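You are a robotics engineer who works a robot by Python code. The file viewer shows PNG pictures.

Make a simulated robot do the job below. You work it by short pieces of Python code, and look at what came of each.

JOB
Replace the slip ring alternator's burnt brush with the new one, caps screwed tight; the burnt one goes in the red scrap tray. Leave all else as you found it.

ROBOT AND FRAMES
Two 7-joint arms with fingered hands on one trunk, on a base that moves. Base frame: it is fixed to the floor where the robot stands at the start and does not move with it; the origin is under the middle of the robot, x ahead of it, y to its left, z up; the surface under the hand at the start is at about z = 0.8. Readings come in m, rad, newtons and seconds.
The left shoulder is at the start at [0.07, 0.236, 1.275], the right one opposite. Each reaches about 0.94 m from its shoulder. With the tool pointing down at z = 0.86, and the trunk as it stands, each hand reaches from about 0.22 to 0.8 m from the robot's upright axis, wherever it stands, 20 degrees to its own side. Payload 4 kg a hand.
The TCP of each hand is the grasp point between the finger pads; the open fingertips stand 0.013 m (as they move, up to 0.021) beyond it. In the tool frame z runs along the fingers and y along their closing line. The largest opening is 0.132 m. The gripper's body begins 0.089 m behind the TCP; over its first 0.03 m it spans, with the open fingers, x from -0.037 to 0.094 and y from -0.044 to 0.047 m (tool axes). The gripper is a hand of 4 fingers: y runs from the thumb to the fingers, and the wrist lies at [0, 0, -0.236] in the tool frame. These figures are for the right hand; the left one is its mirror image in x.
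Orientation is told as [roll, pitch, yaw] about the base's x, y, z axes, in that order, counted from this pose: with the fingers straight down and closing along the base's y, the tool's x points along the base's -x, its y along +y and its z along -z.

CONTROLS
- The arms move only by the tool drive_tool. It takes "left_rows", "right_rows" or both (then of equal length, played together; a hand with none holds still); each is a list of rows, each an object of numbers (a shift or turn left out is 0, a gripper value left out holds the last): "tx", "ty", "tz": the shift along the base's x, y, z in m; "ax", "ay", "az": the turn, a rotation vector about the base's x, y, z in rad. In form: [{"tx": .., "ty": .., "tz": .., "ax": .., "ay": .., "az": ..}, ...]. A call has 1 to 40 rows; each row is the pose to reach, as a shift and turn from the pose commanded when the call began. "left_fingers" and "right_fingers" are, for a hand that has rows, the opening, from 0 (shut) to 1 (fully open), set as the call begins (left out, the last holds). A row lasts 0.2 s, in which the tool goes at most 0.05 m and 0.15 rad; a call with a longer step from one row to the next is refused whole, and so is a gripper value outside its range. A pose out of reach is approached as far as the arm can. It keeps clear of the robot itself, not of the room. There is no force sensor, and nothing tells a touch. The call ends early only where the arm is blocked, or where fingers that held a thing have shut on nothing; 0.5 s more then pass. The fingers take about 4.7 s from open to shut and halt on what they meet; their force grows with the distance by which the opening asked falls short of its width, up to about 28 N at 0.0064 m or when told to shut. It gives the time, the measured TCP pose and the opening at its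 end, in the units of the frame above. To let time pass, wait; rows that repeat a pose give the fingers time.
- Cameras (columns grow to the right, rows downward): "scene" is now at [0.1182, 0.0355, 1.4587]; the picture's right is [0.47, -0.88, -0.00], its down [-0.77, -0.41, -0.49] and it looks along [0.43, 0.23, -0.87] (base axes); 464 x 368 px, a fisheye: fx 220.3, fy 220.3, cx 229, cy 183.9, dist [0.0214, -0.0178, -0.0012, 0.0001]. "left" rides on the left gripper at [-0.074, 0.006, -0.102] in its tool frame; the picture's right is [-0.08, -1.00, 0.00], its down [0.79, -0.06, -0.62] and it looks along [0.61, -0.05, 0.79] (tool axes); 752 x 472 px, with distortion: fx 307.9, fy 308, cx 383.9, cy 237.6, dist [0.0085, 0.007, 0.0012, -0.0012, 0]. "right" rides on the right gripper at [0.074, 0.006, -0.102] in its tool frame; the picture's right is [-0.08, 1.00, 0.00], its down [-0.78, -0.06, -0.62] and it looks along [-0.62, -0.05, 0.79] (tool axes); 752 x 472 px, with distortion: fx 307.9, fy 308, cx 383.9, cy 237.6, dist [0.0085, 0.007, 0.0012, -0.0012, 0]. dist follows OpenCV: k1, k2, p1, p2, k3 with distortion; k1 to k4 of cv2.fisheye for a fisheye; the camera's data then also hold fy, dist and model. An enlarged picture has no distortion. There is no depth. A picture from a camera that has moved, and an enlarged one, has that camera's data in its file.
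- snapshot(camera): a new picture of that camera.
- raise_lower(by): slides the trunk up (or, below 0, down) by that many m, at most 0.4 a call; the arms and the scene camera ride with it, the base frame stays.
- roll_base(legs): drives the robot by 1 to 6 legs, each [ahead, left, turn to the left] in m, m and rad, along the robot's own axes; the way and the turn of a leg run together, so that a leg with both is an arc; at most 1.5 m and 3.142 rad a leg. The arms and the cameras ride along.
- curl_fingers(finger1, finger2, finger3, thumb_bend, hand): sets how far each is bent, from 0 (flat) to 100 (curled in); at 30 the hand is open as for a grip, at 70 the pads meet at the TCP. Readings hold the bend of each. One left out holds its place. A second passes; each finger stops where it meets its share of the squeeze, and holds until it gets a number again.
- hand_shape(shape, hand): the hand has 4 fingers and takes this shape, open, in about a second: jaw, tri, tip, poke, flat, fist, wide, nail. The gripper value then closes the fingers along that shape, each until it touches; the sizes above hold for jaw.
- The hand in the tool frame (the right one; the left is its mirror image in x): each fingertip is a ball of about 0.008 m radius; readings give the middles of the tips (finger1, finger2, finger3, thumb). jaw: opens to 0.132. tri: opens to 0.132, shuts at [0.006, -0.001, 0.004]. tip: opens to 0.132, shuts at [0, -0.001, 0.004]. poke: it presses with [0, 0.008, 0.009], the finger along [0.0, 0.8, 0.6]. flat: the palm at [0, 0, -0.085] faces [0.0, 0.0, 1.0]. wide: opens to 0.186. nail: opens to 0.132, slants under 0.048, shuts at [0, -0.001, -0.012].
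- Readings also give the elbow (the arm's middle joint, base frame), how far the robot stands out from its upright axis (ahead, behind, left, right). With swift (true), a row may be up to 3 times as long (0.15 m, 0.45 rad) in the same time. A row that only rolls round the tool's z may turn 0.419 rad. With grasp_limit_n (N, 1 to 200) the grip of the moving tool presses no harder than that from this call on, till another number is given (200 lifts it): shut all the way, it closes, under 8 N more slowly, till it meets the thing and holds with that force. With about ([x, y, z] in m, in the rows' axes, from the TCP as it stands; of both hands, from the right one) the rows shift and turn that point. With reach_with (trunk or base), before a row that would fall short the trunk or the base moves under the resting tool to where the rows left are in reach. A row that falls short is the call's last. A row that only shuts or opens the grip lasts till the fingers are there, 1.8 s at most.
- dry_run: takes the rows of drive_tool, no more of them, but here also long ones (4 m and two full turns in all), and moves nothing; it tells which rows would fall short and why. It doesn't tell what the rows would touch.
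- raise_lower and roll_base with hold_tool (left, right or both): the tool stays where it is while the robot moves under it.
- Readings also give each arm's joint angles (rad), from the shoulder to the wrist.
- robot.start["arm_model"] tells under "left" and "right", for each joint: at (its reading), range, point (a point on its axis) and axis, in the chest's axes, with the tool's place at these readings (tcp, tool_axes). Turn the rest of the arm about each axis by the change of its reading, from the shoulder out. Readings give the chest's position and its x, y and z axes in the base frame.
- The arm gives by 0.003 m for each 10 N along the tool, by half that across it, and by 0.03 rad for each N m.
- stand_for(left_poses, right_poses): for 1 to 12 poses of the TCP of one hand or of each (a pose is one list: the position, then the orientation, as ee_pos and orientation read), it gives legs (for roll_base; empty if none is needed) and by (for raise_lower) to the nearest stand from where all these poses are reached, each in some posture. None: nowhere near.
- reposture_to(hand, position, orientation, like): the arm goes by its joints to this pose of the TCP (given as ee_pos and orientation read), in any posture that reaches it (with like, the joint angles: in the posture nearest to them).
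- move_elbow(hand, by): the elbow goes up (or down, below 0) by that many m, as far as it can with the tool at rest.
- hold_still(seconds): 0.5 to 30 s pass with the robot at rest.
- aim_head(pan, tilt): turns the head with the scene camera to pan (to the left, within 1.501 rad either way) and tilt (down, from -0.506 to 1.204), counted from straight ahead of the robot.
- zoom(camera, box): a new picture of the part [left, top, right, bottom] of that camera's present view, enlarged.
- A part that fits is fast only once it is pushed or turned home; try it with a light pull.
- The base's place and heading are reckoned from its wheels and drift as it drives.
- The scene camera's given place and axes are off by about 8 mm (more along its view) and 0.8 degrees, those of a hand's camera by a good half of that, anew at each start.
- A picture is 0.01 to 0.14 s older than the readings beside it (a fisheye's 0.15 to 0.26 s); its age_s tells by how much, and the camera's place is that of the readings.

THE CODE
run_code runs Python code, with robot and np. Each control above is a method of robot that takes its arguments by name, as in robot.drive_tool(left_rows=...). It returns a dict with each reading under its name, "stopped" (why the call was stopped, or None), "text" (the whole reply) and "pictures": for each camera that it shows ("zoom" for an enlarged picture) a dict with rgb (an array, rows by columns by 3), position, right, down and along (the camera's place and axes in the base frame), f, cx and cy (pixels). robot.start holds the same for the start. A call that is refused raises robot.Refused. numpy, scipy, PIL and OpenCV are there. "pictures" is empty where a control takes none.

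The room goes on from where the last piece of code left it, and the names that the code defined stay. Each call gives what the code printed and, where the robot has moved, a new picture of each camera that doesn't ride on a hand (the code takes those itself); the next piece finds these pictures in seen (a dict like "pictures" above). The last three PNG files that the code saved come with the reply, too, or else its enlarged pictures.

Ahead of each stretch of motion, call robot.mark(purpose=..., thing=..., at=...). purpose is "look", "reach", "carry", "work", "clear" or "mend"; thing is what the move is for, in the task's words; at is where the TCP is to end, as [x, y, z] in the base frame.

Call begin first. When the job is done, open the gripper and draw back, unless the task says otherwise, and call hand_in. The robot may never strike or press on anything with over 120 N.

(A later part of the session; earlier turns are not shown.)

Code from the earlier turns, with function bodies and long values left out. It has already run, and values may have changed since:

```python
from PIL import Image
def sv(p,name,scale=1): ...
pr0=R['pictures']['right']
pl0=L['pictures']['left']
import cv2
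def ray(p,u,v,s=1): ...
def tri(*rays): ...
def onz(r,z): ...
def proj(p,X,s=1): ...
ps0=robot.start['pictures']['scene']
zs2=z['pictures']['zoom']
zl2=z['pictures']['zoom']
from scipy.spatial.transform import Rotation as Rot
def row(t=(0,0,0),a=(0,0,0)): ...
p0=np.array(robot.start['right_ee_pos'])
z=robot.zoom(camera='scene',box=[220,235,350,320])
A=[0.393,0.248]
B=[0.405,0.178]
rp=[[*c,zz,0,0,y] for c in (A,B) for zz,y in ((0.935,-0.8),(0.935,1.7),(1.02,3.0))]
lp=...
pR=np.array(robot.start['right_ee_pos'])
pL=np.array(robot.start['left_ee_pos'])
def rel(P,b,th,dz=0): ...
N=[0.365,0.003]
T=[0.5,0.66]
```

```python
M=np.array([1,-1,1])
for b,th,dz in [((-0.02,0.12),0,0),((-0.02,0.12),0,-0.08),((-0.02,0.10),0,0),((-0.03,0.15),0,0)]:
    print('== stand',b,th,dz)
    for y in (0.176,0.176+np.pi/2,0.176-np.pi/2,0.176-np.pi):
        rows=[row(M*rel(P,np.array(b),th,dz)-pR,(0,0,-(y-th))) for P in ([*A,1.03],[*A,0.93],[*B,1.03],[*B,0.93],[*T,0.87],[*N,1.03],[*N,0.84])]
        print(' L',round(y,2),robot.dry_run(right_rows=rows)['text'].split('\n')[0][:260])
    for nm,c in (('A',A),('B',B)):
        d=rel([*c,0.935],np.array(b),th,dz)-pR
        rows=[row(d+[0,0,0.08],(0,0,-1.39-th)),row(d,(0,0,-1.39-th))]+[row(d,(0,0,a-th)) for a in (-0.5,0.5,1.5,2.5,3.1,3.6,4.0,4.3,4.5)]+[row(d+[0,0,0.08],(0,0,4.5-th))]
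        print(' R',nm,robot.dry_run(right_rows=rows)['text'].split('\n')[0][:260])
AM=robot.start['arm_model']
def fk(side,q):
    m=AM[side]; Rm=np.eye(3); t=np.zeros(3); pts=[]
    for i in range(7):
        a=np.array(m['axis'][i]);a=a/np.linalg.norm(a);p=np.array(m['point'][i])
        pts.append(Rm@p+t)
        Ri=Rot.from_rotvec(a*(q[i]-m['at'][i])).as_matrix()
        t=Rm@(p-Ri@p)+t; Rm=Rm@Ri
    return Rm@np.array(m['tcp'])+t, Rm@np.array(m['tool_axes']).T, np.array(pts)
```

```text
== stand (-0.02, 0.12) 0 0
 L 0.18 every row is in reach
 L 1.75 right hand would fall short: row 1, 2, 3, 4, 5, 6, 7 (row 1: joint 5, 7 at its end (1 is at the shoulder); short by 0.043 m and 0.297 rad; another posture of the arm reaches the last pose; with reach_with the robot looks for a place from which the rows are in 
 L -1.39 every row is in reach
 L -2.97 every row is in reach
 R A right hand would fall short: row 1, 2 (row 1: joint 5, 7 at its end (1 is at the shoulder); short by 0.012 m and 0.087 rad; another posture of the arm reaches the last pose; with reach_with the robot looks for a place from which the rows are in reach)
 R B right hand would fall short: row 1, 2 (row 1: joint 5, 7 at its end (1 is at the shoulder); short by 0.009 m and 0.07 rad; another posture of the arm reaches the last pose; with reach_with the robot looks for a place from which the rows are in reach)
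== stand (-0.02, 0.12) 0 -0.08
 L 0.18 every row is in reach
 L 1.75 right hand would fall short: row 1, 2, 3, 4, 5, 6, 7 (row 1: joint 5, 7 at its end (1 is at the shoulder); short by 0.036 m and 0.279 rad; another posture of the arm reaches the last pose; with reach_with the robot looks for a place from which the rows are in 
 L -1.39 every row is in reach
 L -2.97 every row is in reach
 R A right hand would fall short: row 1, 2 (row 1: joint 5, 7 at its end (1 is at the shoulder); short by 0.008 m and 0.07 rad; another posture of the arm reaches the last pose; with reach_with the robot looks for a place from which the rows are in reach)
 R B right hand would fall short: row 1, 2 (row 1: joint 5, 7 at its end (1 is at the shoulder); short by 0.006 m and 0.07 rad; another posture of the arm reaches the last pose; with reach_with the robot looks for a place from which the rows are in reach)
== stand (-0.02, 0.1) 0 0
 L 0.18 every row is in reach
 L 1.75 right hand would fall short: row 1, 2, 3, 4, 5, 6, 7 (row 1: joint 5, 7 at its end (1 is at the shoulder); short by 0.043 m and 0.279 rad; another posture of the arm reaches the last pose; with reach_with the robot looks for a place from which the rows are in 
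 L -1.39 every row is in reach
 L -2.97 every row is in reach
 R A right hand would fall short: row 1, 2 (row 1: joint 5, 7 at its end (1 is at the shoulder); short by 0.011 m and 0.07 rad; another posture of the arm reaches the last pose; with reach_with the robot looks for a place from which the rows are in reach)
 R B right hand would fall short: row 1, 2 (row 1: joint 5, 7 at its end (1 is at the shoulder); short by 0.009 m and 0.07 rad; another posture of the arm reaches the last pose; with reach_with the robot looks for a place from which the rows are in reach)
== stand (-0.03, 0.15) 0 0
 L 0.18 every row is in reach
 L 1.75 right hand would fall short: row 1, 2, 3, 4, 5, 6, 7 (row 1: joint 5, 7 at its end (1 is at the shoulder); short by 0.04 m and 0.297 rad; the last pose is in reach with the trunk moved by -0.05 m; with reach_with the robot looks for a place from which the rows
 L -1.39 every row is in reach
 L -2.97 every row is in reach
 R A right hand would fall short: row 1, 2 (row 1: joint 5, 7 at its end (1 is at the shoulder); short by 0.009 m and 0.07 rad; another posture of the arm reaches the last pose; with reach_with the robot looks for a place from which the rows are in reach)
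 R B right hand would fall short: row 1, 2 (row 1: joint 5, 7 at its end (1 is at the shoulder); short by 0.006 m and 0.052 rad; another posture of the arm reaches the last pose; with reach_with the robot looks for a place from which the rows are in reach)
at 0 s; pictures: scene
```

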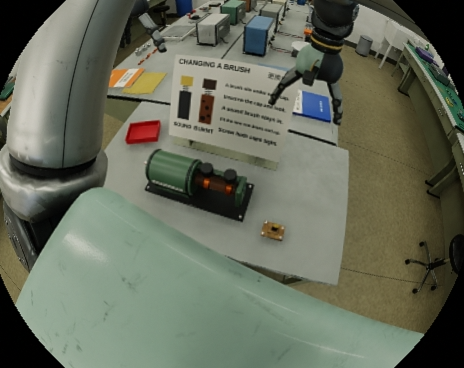

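```python
robot.mark(purpose='reach',thing='right-hand brush cap',at=[0.405,0.178,0.935])
r=robot.roll_base(legs=[[-0.02,0.12,0]])
print(r['text'])
S=r
pr1=robot.snapshot(camera='right')['pictures']['right']; sv(pr1,'a.png',1.5)
pl1=robot.snapshot(camera='left')['pictures']['left']; sv(pl1,'b.png',1.5)
ps1=robot.snapshot(camera='scene')['pictures']['scene']; sv(ps1,'c.png',2.5)
```

```text
time: 1.9
left_ee_pos: [0.4551, 0.5962, 1.2468]
left_orientation: [-0.002, 0.003, -0.002]
left_gripper_width: 0.132
left_shape: jaw
left_bend: [30.0, 30.0, 30.0, 30.0]
left_fingertips: [[-0.0225, 0.0742, 0.0051], [0.0007, 0.0735, 0.0053], [0.0229, 0.074, 0.0046], [-0.0001, -0.0755, 0.0037]]
left_joint angles: [2.429, -0.11, 1.857, 1.527, 1.463, 0.855, -1.337]
left_elbow: [0.2857, 0.3468, 1.5343]
right_ee_pos: [0.5088, 0.1781, 1.1585]
right_orientation: [-0.005, 0.001, -0.004]
right_gripper_width: 0.1318
right_shape: jaw
right_bend: [30.0, 30.0, 30.0, 30.0]
right_fingertips: [[0.0229, 0.0742, 0.0055], [0.0006, 0.0746, 0.0044], [-0.0223, 0.0734, 0.0048], [0.0001, -0.075, 0.0043]]
right_joint angles: [2.175, -0.056, -1.848, 1.286, -1.463, 0.661, 1.292]
right_elbow: [0.3372, -0.0679, 1.4614]
trunk travel left (down, up): [-0.754, 0.186]
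robot x, y, heading: [-0.0186, 0.1252, 0.0]
stands out: [0.58, 0.288, 0.56, 0.293]
chest position: [-0.0146, 0.1233, 1.2754]
chest axes: [[1.0, -0.0013, -0.0035], [0.0013, 1.0, -0.0023], [0.0035, 0.0023, 1.0]]
head pan, tilt: [0.49, 1.056]
at 2 s; pictures: scene, a.png, b.png, c.png
```

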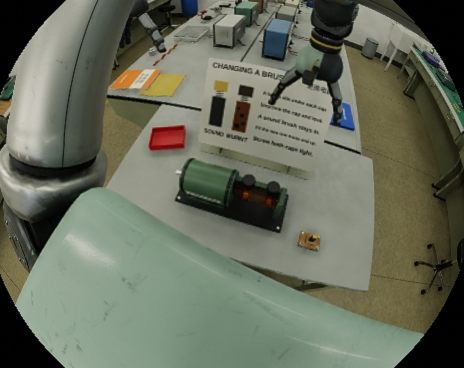

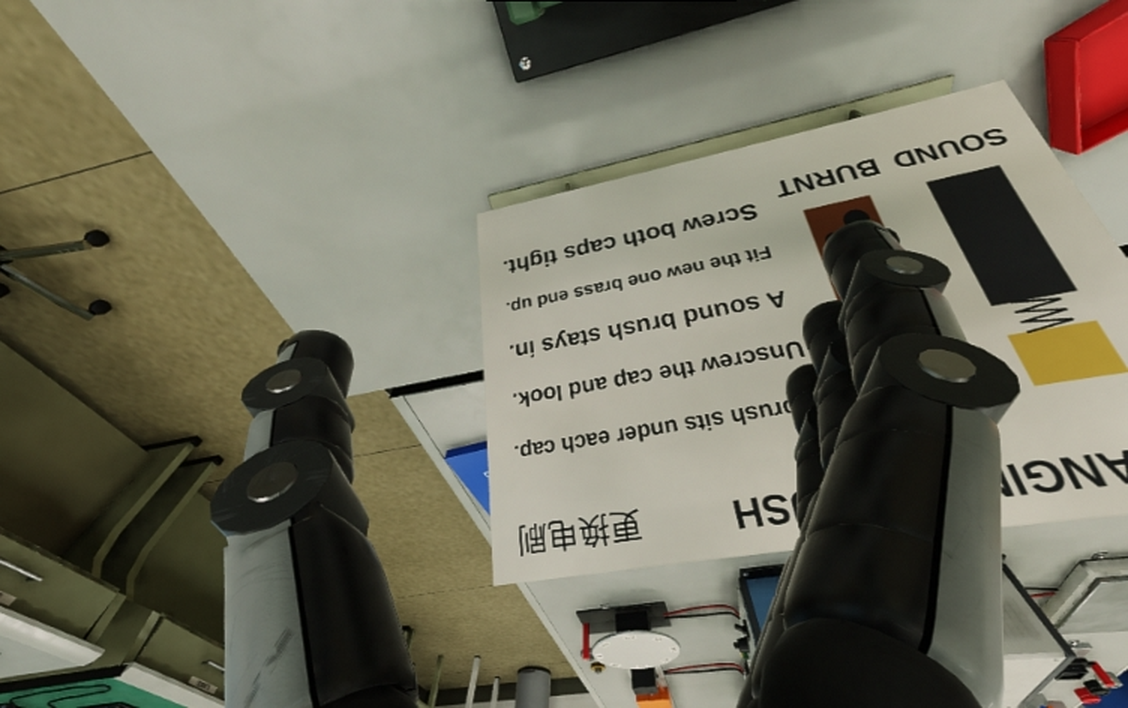

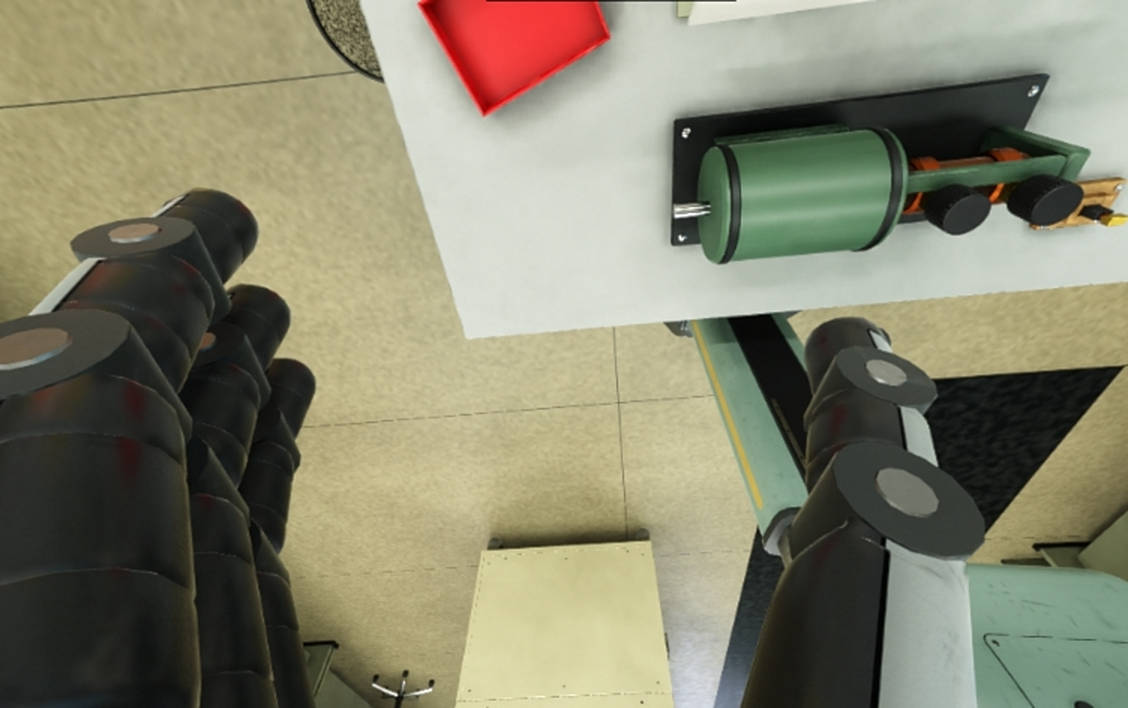

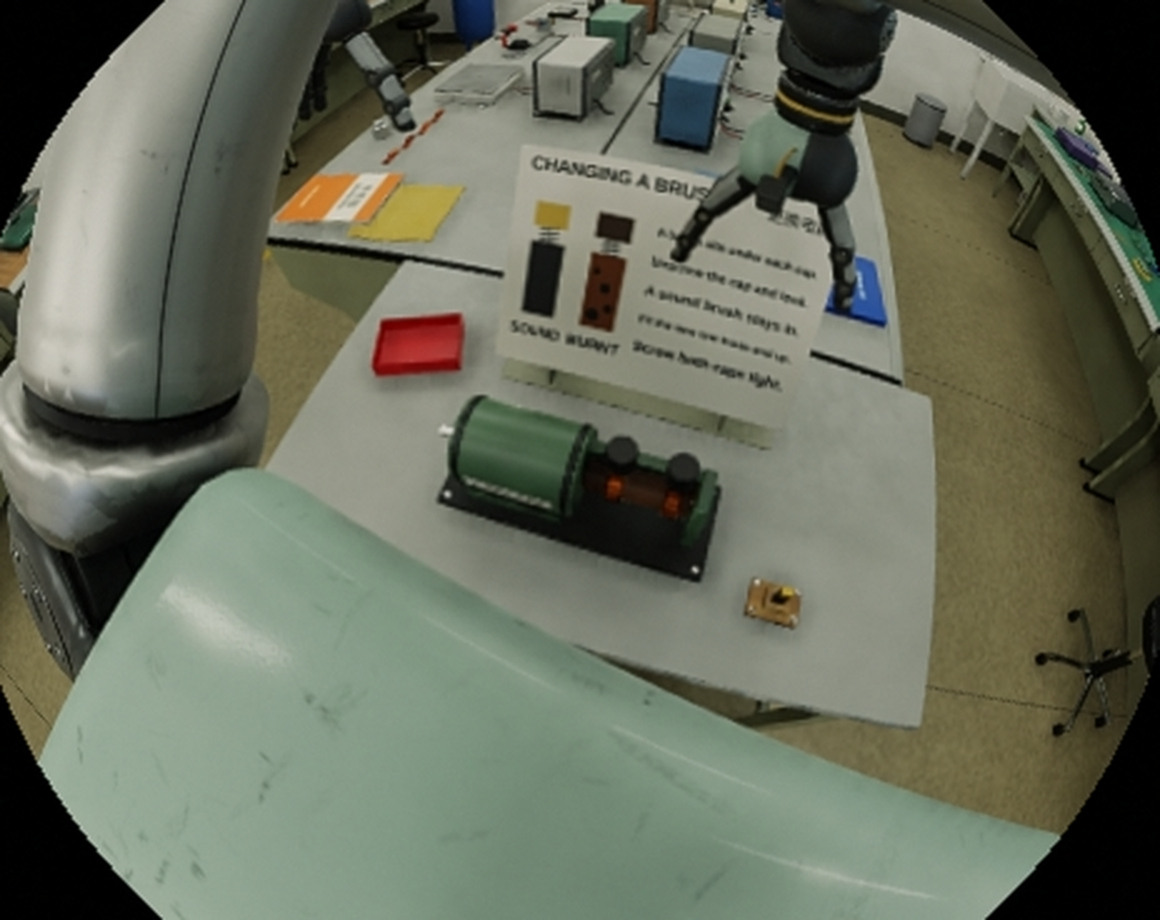

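```python
from PIL import ImageDraw
LM={}
LM['capA']=np.array([0.393,0.248,0.94]);LM['capB']=np.array([0.405,0.178,0.94])
LM['pFR']=tri(ray(pl1,1033,91,1.5),ray(pr1,525,63,1.5))[0]
LM['pFL']=onz(ray(pl1,686,132,1.5),0.80)
LM['pNL']=tri(ray(pl1,682,238,1.5),ray(ps1,447,495,2.5))[0]
LM['pNR']=onz(ray(ps1,695,569,2.5),0.80)
LM['t1']=np.array([0.4184,0.6921,0.8119]);LM['t2']=np.array([0.4927,0.5716,0.8084]);LM['t3']=np.array([0.5065,0.7505,0.805])
LM['t4']=tri(ray(pr1,1080,153,1.5),ray(ps1,462,313,2.5))[0]
LM['sBL']=np.array([0.5088,0.5067,0.838]);LM['sBR']=np.array([0.5861,0.0873,0.8382])
LM['k1']=tri(ray(pr1,1000,166,1.5),ray(ps1,522,312,2.5))[0]
LM['y1']=tri(ray(pr1,1033,385,1.5),ray(ps1,572,206,2.5))[0]
LM['n1']=np.array([0.3783,0.0337,0.8067]);LM['n2']=np.array([0.3885,-0.0219,0.8074]);LM['n3']=np.array([0.3421,0.0277,0.808]);LM['n4']=LM['n2']+LM['n3']-LM['n1']
LM['new']=np.array([0.365,0.0029,0.8527])
for k,v in LM.items(): print(k,v)
VIEWS={}
def sheet(vid,cam,names,fn,half=0.03,TS=300,cols=4,pic=None):
    p=pic or robot.snapshot(camera=cam)['pictures'][cam]
    H,W=p['rgb'].shape[:2]
    V=VIEWS.setdefault(vid,dict(cam=cam,pic=p,obs={},tiles={}))
    tiles=[]
    for n in names:
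        X=LM[n]; 
        if (X-p['position'])@p['along']<0.02: continue
        u,v=proj(p,X)[0]
        if not(0<u<W and 0<v<H): continue
        hh=half[n] if isinstance(half,dict) else half
        h=max(10,hh*p['f']/np.linalg.norm(X-p['position']))*1.25
        box=[int(max(0,u-h)),int(max(0,v-h)),int(min(W,u+h)),int(min(H,v+h))]
        z=robot.zoom(camera=cam,box=box)['pictures']['zoom']
        # virtual camera looking straight at the landmark
        d=X-p['position'];dist=np.linalg.norm(d);d=d/dist
        rr=np.array(p['right'])-d*(d@p['right']);rr/=np.linalg.norm(rr);dn=np.cross(d,rr)
        f=TS/2/(hh/dist)
        Kv=np.array([[f,0,TS/2-.5],[0,f,TS/2-.5],[0,0,1]]);Kz=np.array([[z['f'],0,z['cx']],[0,z['f'],z['cy']],[0,0,1]])
        Hm=Kz@np.array([z['right'],z['down'],z['along']])@np.array([rr,dn,d]).T@np.linalg.inv(Kv)
        im=cv2.warpPerspective(z['rgb'],Hm,(TS,TS),flags=cv2.INTER_CUBIC|cv2.WARP_INVERSE_MAP)
        t=dict(rgb=im,position=np.array(p['position']),right=rr,down=dn,along=d,f=f,cx=TS/2-.5,cy=TS/2-.5)
        i=len(tiles);t['off']=((i%cols)*TS,(i//cols)*TS);t['name']=n
        V['tiles'][n]=t;tiles.append(t)
    if not tiles: return
    sh=Image.new('RGB',(min(cols,len(tiles))*TS,((len(tiles)-1)//cols+1)*TS))
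    dr=ImageDraw.Draw(sh)
    for t in tiles:
        g=(255*(t['rgb']/255.)**0.75).astype(np.uint8)
        sh.paste(Image.fromarray(g),t['off']);dr.text((t['off'][0]+4,t['off'][1]+4),t['name'],fill=(0,255,255))
    sh.save(fn)
def obs(vid,**kw):
    V=VIEWS[vid];p=V['pic']
    for n,(u,v) in kw.items():
        t=V['tiles'][n];o,d=ray(t,u-t['off'][0],v-t['off'][1])
        V['obs'][n]=np.array([d@p['right'],d@p['down'],d@p['along']])
sheet('s1','scene',[k for k in LM if k not in('pFL','pFR','t3')],'a.png',half=0.035)
sheet('l1','left',list(LM),'b.png',half=0.035)
sheet('r1','right',list(LM),'c.png',half=0.035)
```

```text
capA [0.393 0.248 0.94 ]
capB [0.405 0.178 0.94 ]
pFR [0.4786 0.1367 0.8144]
pFL [0.4175 0.4709 0.8   ]
pNL [0.297  0.4514 0.8051]
pNR [0.3575 0.1201 0.8   ]
t1 [0.4184 0.6921 0.8119]
t2 [0.4927 0.5716 0.8084]
t3 [0.5065 0.7505 0.805 ]
t4 [0.5891 0.6312 0.8008]
sBL [0.5088 0.5067 0.838 ]
sBR [0.5861 0.0873 0.8382]
k1 [0.5619 0.4883 0.8925]
y1 [0.6501 0.4523 1.035 ]
n1 [0.3783 0.0337 0.8067]
n2 [ 0.3885 -0.0219  0.8074]
n3 [0.3421 0.0277 0.808 ]
n4 [ 0.3523 -0.0279  0.8087]
new [0.365  0.0029 0.8527]
at 2 s; pictures: a.png, b.png, c.png
```

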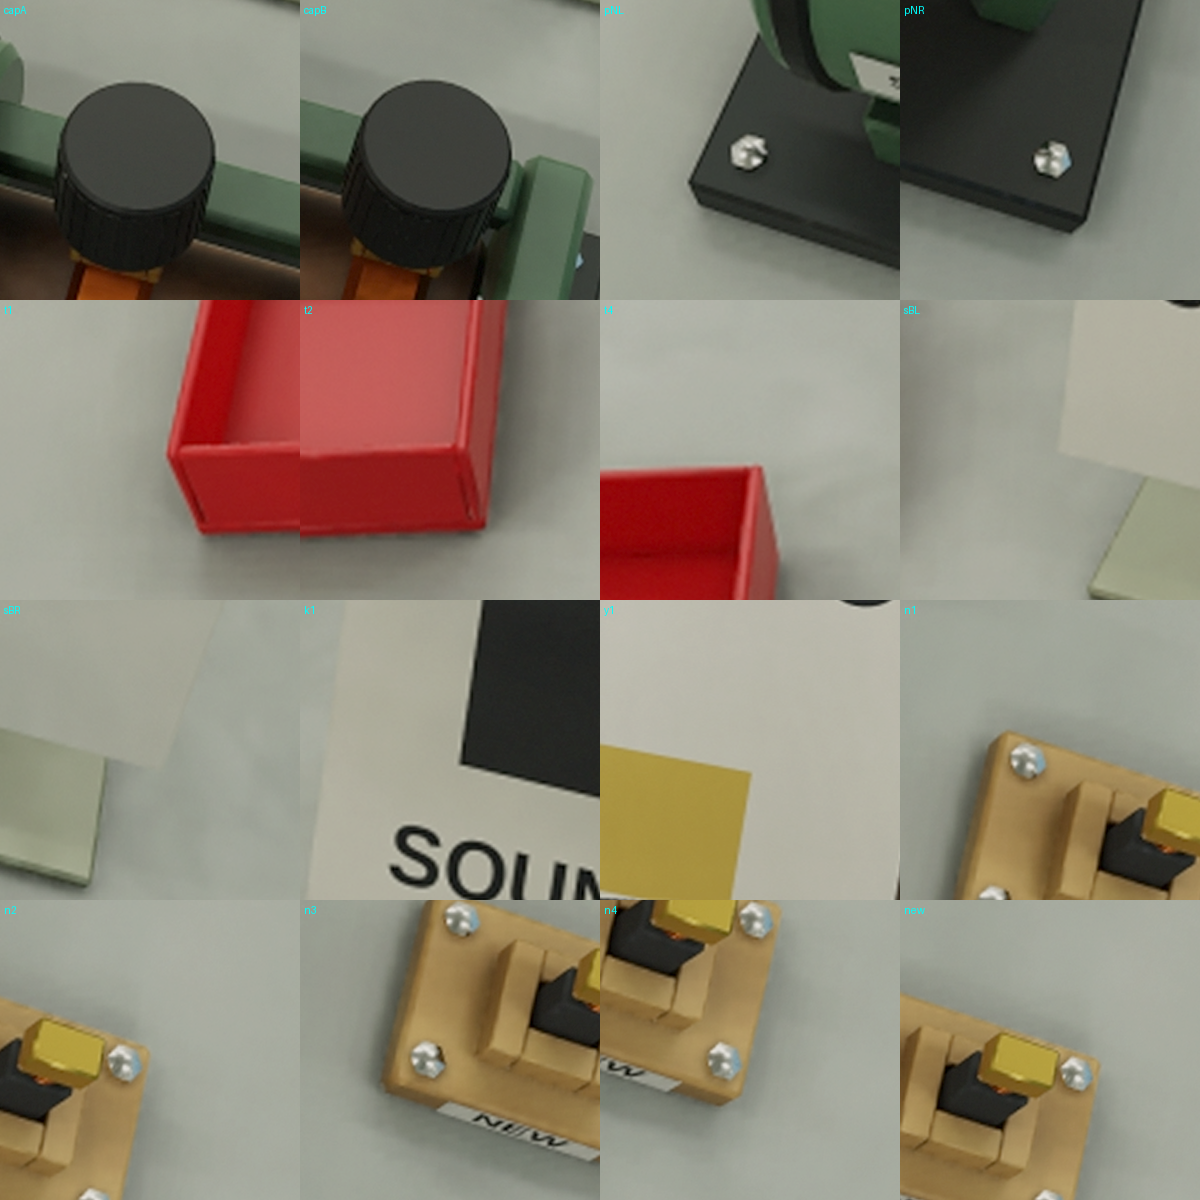

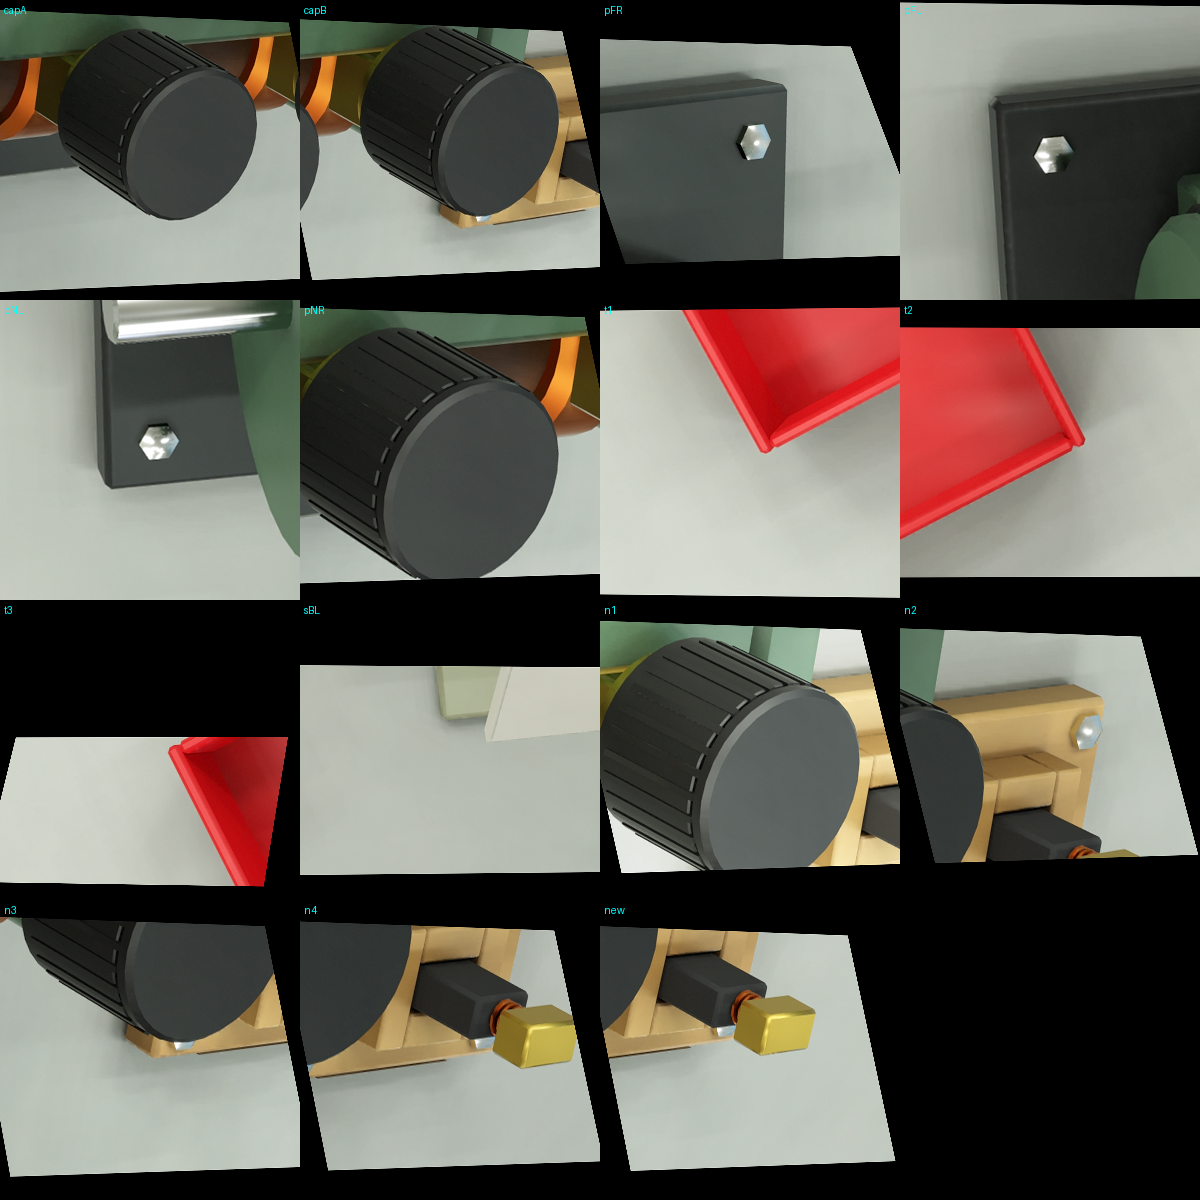

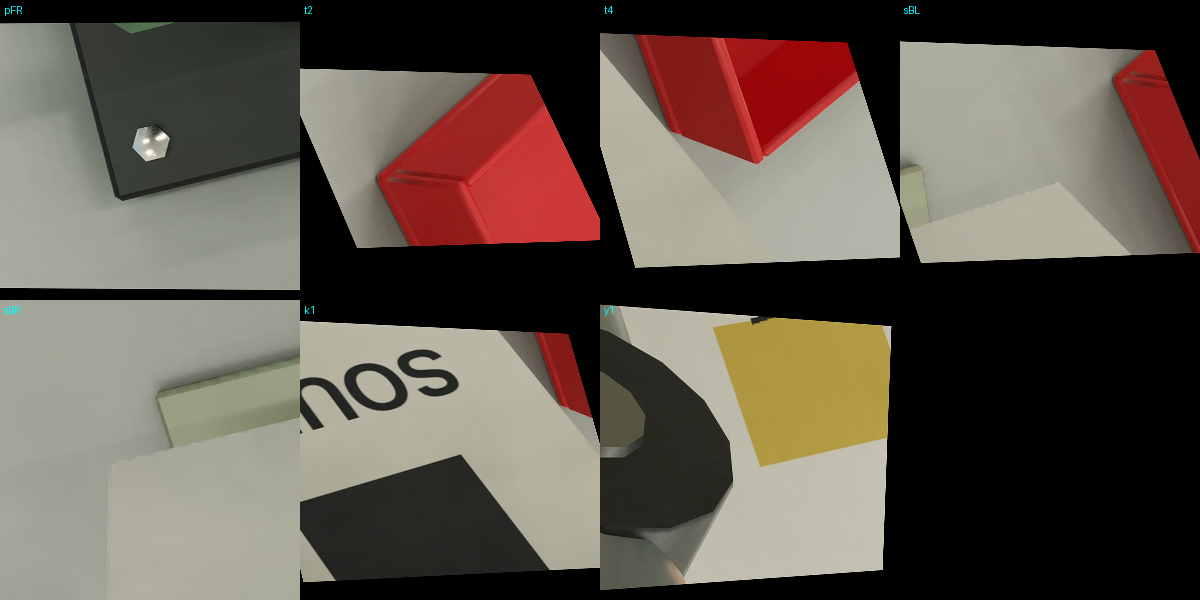

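```python
obs('s1',capA=(137,146),capB=(436,145),pNL=(748.5,152.5),pNR=(1052.5,160),t1=(173,450),t2=(463,449),t4=(758,468),sBL=(1059,451),sBR=(156,769),k1=(460.5,764),y1=(751,772),n1=(1027.5,761),n2=(124,1063),n3=(428,1059),n4=(724,1060.5),new=(1026,1058))
obs('l1',capA=(193,143),capB=(500,140),pFR=(755,142),pFL=(1054,155),pNL=(159,442),t1=(767,448),t2=(1078,442),sBL=(493,741),n2=(1088,732),new=(787,1034))
obs('r1',pFR=(151.5,143),t2=(463,184),t4=(759,159),sBL=(1059,182),sBR=(109,464),k1=(461,455),y1=(760,466.5))
from scipy.optimize import least_squares
CAL={c:np.zeros(6) for c in('scene','left','right')};VN={}
def Rc(p): 
    U,_,Vt=np.linalg.svd(np.array([p['right'],p['down'],p['along']]).T); return U@Vt
def corr(p,cam,vid=None,base=None):
    # corrected copy of a picture's camera data
    c=CAL[cam]+(VN.get(vid,np.zeros(6)) if vid else 0)
    R0=Rc(base or p); W=R0@Rot.from_rotvec(c[3:]).as_matrix()@R0.T
    q=dict(p);q['position']=np.array(p['position'])+R0@c[:3]
    for k in('right','down','along'): q[k]=W@np.array(p[k])
    return q
EXTRA=[]
def BA(verbose=True):
    vids=[v for v in VIEWS if VIEWS[v]['obs']]
    names=sorted({n for v in vids for n in VIEWS[v]['obs']})
    cams=list(CAL)
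    x0=np.concatenate([CAL[c] for c in cams]+[VN.get(v,np.zeros(6)) for v in vids]+[LM[n] for n in names])
    L0={n:LM[n].copy() for n in names}
    def un(x):
        C={c:x[6*i:6*i+6] for i,c in enumerate(cams)};o=18
        Vn={v:x[o+6*i:o+6*i+6] for i,v in enumerate(vids)};o+=6*len(vids)
        return C,Vn,{n:x[o+3*i:o+3*i+3] for i,n in enumerate(names)}
    R0s={v:Rc(VIEWS[v]['pic']) for v in vids}
    def f(x,rep=False):
        C,Vn,P=un(x);res=[]
        for c in cams: res+=list(C[c]/(np.array([.005,.005,.008,.009,.009,.009])*(1 if c=='scene' else .6)))
        for v in vids:
            V=VIEWS[v];res+=list(Vn[v]/np.array([.0005]*3+[.0015]*3))
            c=C[V['cam']]+Vn[v];R0=R0s[v];Rm=R0@Rot.from_rotvec(c[3:]).as_matrix();o=V['pic']['position']+R0@c[:3]
            out={}
            for n,d in V['obs'].items():
                e=Rm.T@(P[n]-o);dist=np.linalg.norm(e);err=(e/dist-d)
                sg=0.0003+0.0004*dist+(0.0006 if n[0]=='t' else 0)
                res+=list(err*np.linalg.norm(L0[n]-o)/sg);out[n]=round(float(np.linalg.norm(err)*dist*1000),1)
            if rep: print(v,out,Vn[v]*1000)
        for n in names: res+=list((P[n]-L0[n])/0.2)
        for grp in (['pFR','pFL','pNL','pNR'],['n1','n2','n3','n4'],['t1','t2','t4'],['sBL','sBR']):
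            g=[n for n in grp if n in P];zs=np.array([P[n][2] for n in g]);res+=list((zs-zs.mean())/0.0004)
        for e in EXTRA: res+=list(np.atleast_1d(e(P,C)))
        return np.array(res)
    s=least_squares(f,x0,x_scale=0.001,loss='soft_l1',f_scale=2.5)
    C,Vn,P=un(s.x);CAL.update(C);VN.update(Vn);LM.update(P)
    cov=np.linalg.inv(s.jac.T@s.jac);Cs,_,Ps=un(np.sqrt(np.diag(cov)))
    if verbose:
        f(s.x,True)
        for c in cams: print(c,CAL[c]*1000,'+-',np.round(Cs[c]*1000,1))
        for n in names: print(n,LM[n],np.round(Ps[n]*1000,1))
    print('cost',s.cost)
BA()
```

```text
s1 {'capA': 0.1, 'capB': 0.0, 'pNL': 0.1, 'pNR': 0.0, 't1': 0.7, 't2': 0.7, 't4': 0.2, 'sBL': 0.2, 'sBR': 0.3, 'k1': 0.2, 'y1': 0.3, 'n1': 0.0, 'n2': 0.1, 'n3': 0.0, 'n4': 0.0, 'new': 0.2} [ 0.0058 -0.0259 -0.0391  0.1682  0.0553 -0.0443]
l1 {'capA': 0.1, 'capB': 0.0, 'pFR': 0.3, 'pFL': 0.0, 'pNL': 0.1, 't1': 0.5, 't2': 0.6, 'sBL': 0.1, 'n2': 0.2, 'new': 0.3} [ 0.0044 -0.0632  0.0601  0.0555 -0.3436  0.2299]
r1 {'pFR': 0.2, 't2': 0.1, 't4': 0.1, 'sBL': 0.1, 'sBR': 0.2, 'k1': 0.1, 'y1': 0.2} [ 0.0059  0.0083 -0.0411  0.0221  0.3835 -0.234 ]
scene [  0.5758  -2.6484 -11.5506   6.2801   1.9985  -1.5972] +- [3.3 4.1 4.7 6.  4.4 3.8]
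left [ 0.1598 -2.384   6.2397  0.7202 -4.6956  3.0481] +- [2.8 2.8 3.5 4.5 3.8 3.7]
right [ 0.2142  0.3    -3.9931  0.2858  5.3132 -3.1055] +- [2.7 2.7 3.5 5.  4.7 4.2]
capA [0.3967 0.2504 0.9479] [2.9 2.8 4.6]
capB [0.4089 0.18   0.9478] [2.9 3.2 4.7]
k1 [0.5522 0.4765 0.9171] [3.4 3.  5.7]
n1 [0.3805 0.0336 0.8073] [3.4 4.7 6.6]
n2 [ 0.3904 -0.0225  0.8073] [3.4 5.3 6.6]
n3 [0.3445 0.0273 0.8073] [3.4 4.8 6.6]
n4 [ 0.3544 -0.0287  0.8073] [3.5 5.4 6.6]
new [0.3674 0.0028 0.8528] [3.3 4.9 6. ]
pFL [0.417  0.4747 0.8085] [3.1 2.7 6.1]
pFR [0.4761 0.138  0.8085] [3.3 3.8 6.1]
pNL [0.3009 0.4542 0.8085] [3.3 2.7 6.1]
pNR [0.3592 0.1166 0.8085] [3.3 3.9 6.1]
sBL [0.5101 0.5021 0.8542] [3.3 2.8 6. ]
sBR [0.5825 0.0828 0.8541] [3.8 4.3 6. ]
t1 [0.4223 0.6861 0.8249] [3.4 4.3 6.6]
t2 [0.4947 0.567  0.8248] [3.4 3.3 6.6]
t4 [0.5801 0.6179 0.8248] [4.  3.9 6.6]
y1 [0.6389 0.4443 1.0526] [4.3 3.4 4.8]
cost 5.873249168883997
at 2 s; pictures: none, as the robot has not moved
```

```python
R0T=np.diag([-1.,1,-1])
CMD={h:[np.array(S[h+'_ee_pos']),np.array([0,0,0.])] for h in('left','right')}  # position, [roll,pitch,yaw(unwrapped)]
def rpyR(o): return Rot.from_euler('xyz',o)
def mkrows(h,wps,v=0.04,w=0.13,ease=True,smooth=0,n=None):
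    p0,o0=CMD[h];P=[np.r_[p0,o0]]
    for wp in wps:
        wp=list(wp)
        if len(wp)==3: wp=wp+list(P[-1][3:])
        elif len(wp)==4: wp=wp[:3]+list(P[-1][3:5])+[wp[3]]
        P.append(np.array(wp,float))
    P=np.array(P)
    def cum(P): 
        D=np.diff(P,axis=0);return np.r_[0,np.cumsum(np.maximum(np.maximum(np.linalg.norm(D[:,:3],axis=1)/v,np.linalg.norm(D[:,3:],axis=1)/w),1e-9))]
    for _ in range(smooth):
        Q=[P[0]]
        for i in range(len(P)-1):
            if i>0: Q.append(.75*P[i]+.25*P[i+1])
            if i<len(P)-2: Q.append(.25*P[i]+.75*P[i+1])
        P=np.array(Q+[P[-1]])
    c=cum(P)
    n=n or int(np.ceil(c[-1]+(1.0 if ease and c[-1]>1.5 else 0)))
    wt=np.ones(n)
    if ease and n>=3: wt[0]=wt[-1]=0.5
    ss=np.cumsum(wt)/wt.sum()*c[-1]
    rows=[]
    for s in ss:
        q=np.array([np.interp(s,c,P[:,k]) for k in range(6)])
        if np.allclose(q[3:5],o0[:2]): a=np.array([0,0,q[5]-o0[2]])
        else: a=(rpyR(q[3:])*rpyR(o0).inv()).as_rotvec()
        rows.append(row(q[:3]-p0,a))
    return rows,P[-1]
def show(r,h):
    print('t',r['time'],'stop',r['stopped'],h,np.array(r[h+'_ee_pos']),r[h+'_orientation'],'w',r[h+'_gripper_width'],'cmd',CMD[h][0],CMD[h][1])
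    print('   q',r[h+'_joint angles'],'bend',r[h+'_bend'],'tips',r[h+'_fingertips'],'chest',r['chest position'])
LOG=[]
def go(h,wps,fingers=None,extra=0,dry=True,kw={},**k):
    global S
    rows,end=mkrows(h,wps,**k);rows+= [rows[-1]]*extra
    if dry:
        t=robot.dry_run(**{h+'_rows':rows})['text']
        if not t.startswith('every row'): print(t);raise RuntimeError('dry run')
    a={h+'_rows':rows,**kw}
    if fingers is not None: a[h+'_fingers']=fingers
    S=robot.drive_tool(**a);CMD[h]=[end[:3].copy(),end[3:].copy()];LOG.append((h,end.copy(),S));show(S,h)
    if S['stopped']: print(S['text'])
    return S
def snap(cam): return robot.snapshot(camera=cam)['pictures'][cam]
robot.mark(purpose='reach',thing='right-hand brush cap',at=[0.409,0.180,0.944])
go('right',[[0.42,0.180,1.08,-0.65]],fingers=0.55,v=0.03)
print(S['pictures'].keys())
pr2=snap('right');sv(pr2,'a.png',1.5)
sheet('r2','right',list(LM),'b.png',half=0.03,pic=pr2)
```

```text
t 4.0 stop None right [0.4191 0.1782 1.0815] [-0.001, 0.002, -0.652] w 0.073 cmd [0.42 0.18 1.08] [ 0.    0.   -0.65]
   q [2.128, 0.047, -1.82, 1.768, -1.239, 0.501, 2.384] bend [48.0, 48.0, 48.0, 48.0] tips [[0.0229, 0.0441, 0.0048], [0.0001, 0.0435, 0.0048], [-0.0235, 0.044, 0.0052], [-0.0004, -0.0465, 0.0045]] chest [-0.0143, 0.1218, 1.2748]
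dict_keys([])
at 4 s; pictures: scene, a.png, b.png
```

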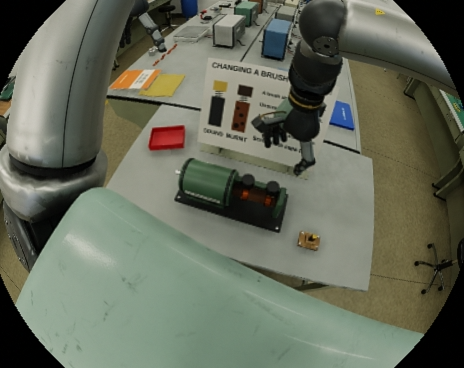

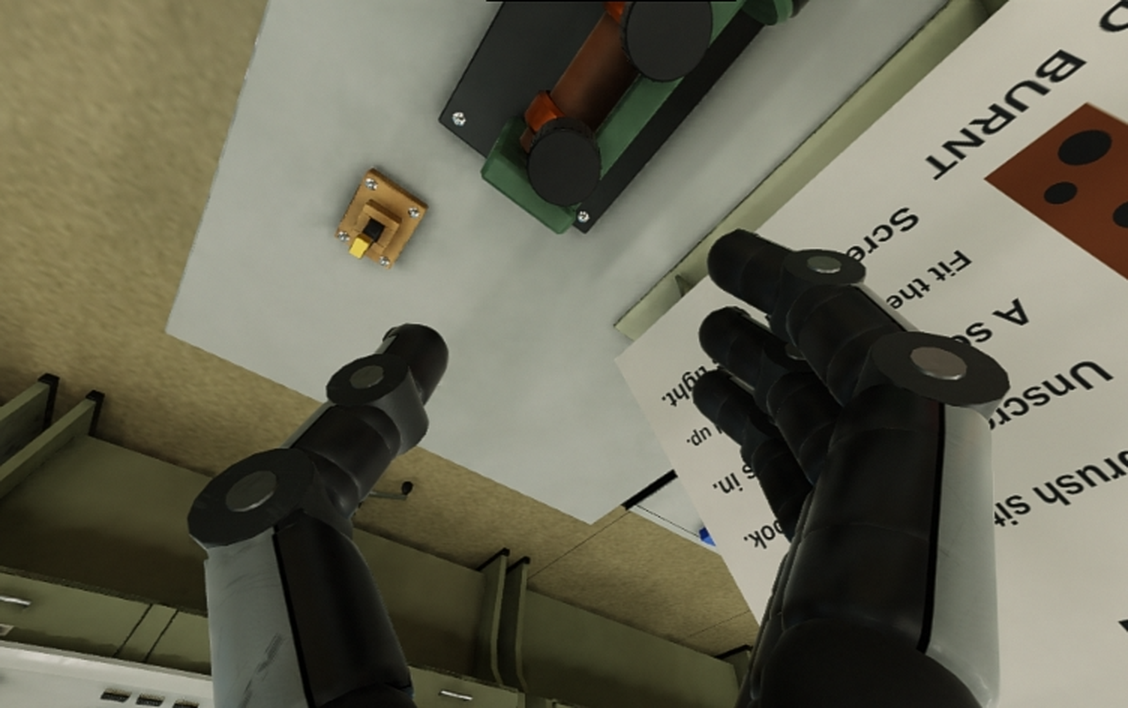

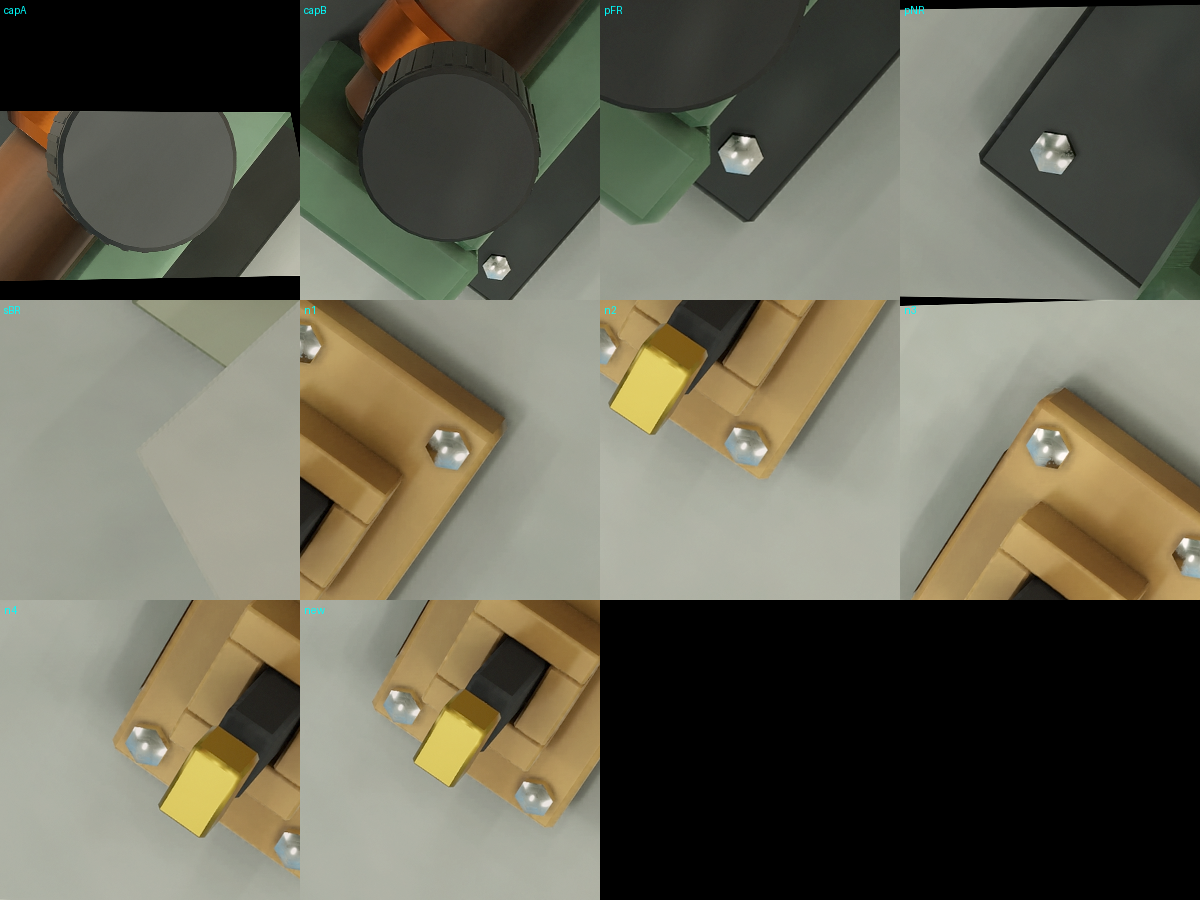

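```python
obs('r2',capA=(148,161),capB=(448.5,157),pFR=(741,155),pNR=(1052,153),sBR=(136,452),n1=(448,450),n2=(746.5,445),n3=(1047.5,449),n4=(147,746),new=(450,752))
BA()
def toolcam(p,cam,S_):
    # picture data in the tool frame
    q=corr(p,cam);Rt=rpyR(S_[cam+'_orientation']).as_matrix()@R0T
    q['position']=Rt.T@(q['position']-np.array(S_[cam+'_ee_pos']))
    for k in('right','down','along'): q[k]=Rt.T@q[k]
    return q
def onplane(r,k,val):
    o,d=r;return o+d*(val-o[k])/d[k]
tc=toolcam(pr2,'right',S);print({k:v for k,v in tc.items() if k!='rgb'})
print('f1 dip',onplane(ray(tc,823,264,1.5),0,0.032),'pip',onplane(ray(tc,938,362,1.5),0,0.033))
print('th ip',onplane(ray(tc,367,376,1.5),0,0.010),'mp',onplane(ray(tc,252,490,1.5),0,0.011))
im=Image.fromarray((255*(pr2['rgb']/255.)**0.6).astype(np.uint8)).resize((1504,944),Image.LANCZOS);dr=ImageDraw.Draw(im)
def ball(dr,p,c,r,s,col=(255,0,0)):
    d=np.array(c)-p['position'];L=np.linalg.norm(d);d/=L;a=np.cross(d,[0.3,0.5,0.1]);a/=np.linalg.norm(a);b=np.cross(d,a)
    th=np.linspace(0,2*np.pi,40);rr=r*L/np.sqrt(L*L-r*r)
    uv=proj(p,np.array(c)+rr*(np.outer(np.cos(th),a)+np.outer(np.sin(th),b)),s);dr.line([tuple(x) for x in uv],fill=col)
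for t in S['right_fingertips']: ball(dr,tc,t,0.008,2)
im.save('a.png')
z=robot.zoom(camera='scene',box=[245,95,325,180]); zs3=z['pictures']['zoom']
im=Image.fromarray((255*(zs3['rgb']/255.)**0.6).astype(np.uint8)).resize((928,928),Image.LANCZOS);dr=ImageDraw.Draw(im)
Rt=rpyR(S['right_orientation']).as_matrix()@R0T
for t in S['right_fingertips']: ball(dr,corr(zs3,'scene'),S['right_ee_pos']+Rt@t,0.008,2)
im.save('b.png')
z=robot.zoom(camera='scene',box=[215,155,295,225]); zs4=z['pictures']['zoom'];sv(zs4,'c.png',2)
S2=S
```

```text
s1 {'capA': 0.1, 'capB': 0.1, 'pNL': 0.1, 'pNR': 0.3, 't1': 0.7, 't2': 0.7, 't4': 0.1, 'sBL': 0.2, 'sBR': 0.6, 'k1': 0.1, 'y1': 0.3, 'n1': 0.1, 'n2': 0.1, 'n3': 0.2, 'n4': 0.2, 'new': 0.1} [ 0.0015 -0.0352 -0.0361  0.178   0.0764 -0.037 ]
l1 {'capA': 0.1, 'capB': 0.1, 'pFR': 0.2, 'pFL': 0.0, 'pNL': 0.1, 't1': 0.5, 't2': 0.6, 'sBL': 0.1, 'n2': 0.5, 'new': 0.5} [ 0.0207 -0.0678  0.0619  0.0726 -0.3186  0.264 ]
r1 {'pFR': 0.1, 't2': 0.1, 't4': 0.0, 'sBL': 0.0, 'sBR': 0.1, 'k1': 0.1, 'y1': 0.2} [ 0.0183  0.0754 -0.1006 -0.0495  0.2688  0.2884]
r2 {'capA': 0.1, 'capB': 0.1, 'pFR': 0.1, 'pNR': 0.2, 'sBR': 0.3, 'n1': 0.1, 'n2': 0.3, 'n3': 0.1, 'n4': 0.1, 'new': 0.4} [-0.0216 -0.0667  0.0573 -0.0324  0.1942 -0.5457]
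scene [  0.1533  -3.6651 -10.427    6.6752   2.769   -1.3343] +- [2.8 3.5 4.2 5.3 3.9 3.7]
left [ 0.7471 -2.5779  6.4686  0.9433 -4.3191  3.5277] +- [2.5 2.5 3.1 3.7 3.6 3.5]
right [-0.122   0.3138 -4.1978 -1.0642  6.6813 -3.3719] +- [2.1 2.2 2.8 3.3 3.5 3.7]
capA [0.3972 0.2509 0.9492] [1.6 1.8 4.1]
capB [0.4095 0.1806 0.9491] [1.7 2.2 4.1]
k1 [0.5522 0.4759 0.9188] [2.2 2.3 5.2]
n1 [0.381  0.0348 0.8093] [2.1 3.5 5.5]
n2 [ 0.3907 -0.0211  0.8092] [2.2 4.  5.5]
n3 [0.3449 0.0284 0.8093] [2.2 3.6 5.5]
n4 [ 0.3547 -0.0273  0.8093] [2.3 4.1 5.5]
new [0.3683 0.0037 0.8544] [2.1 3.7 5.1]
pFL [0.4176 0.4742 0.8099] [1.8 2.  5.3]
pFR [0.4765 0.1383 0.81  ] [1.8 2.6 5.3]
pNL [0.3019 0.4539 0.81  ] [2.2 2.  5.3]
pNR [0.3601 0.1177 0.8099] [2.  2.8 5.3]
sBL [0.5103 0.5015 0.8559] [1.9 2.  5.4]
sBR [0.5826 0.0834 0.856 ] [2.4 3.1 5.4]
t1 [0.423  0.6848 0.8268] [2.3 3.7 5.9]
t2 [0.495  0.5662 0.8267] [2.1 2.6 5.9]
t4 [0.5801 0.6169 0.8268] [2.6 3.2 5.9]
y1 [0.6386 0.444  1.0538] [2.9 2.4 4.4]
cost 8.171313806338192
{'position': array([ 0.0769,  0.006 , -0.1039]), 'right': array([-0.07  ,  0.9975, -0.0038]), 'down': array([-0.7841, -0.0574, -0.6181]), 'along': array([-0.6168, -0.0403,  0.786 ]), 'f': 307.9, 'cx': 383.9, 'cy': 237.6, 'fy': 308.0, 'dist': array([ 0.0085,  0.007 ,  0.0012, -0.0012,  0.    ]), 'model': 'radial', 'age_s': 0.032}
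f1 dip [ 0.032   0.0515 -0.0219] pip [ 0.033   0.0535 -0.0538]
th ip [ 0.01   -0.0473 -0.0214] mp [ 0.011  -0.0563 -0.0529]
at 4 s; pictures: a.png, b.png, c.png
```

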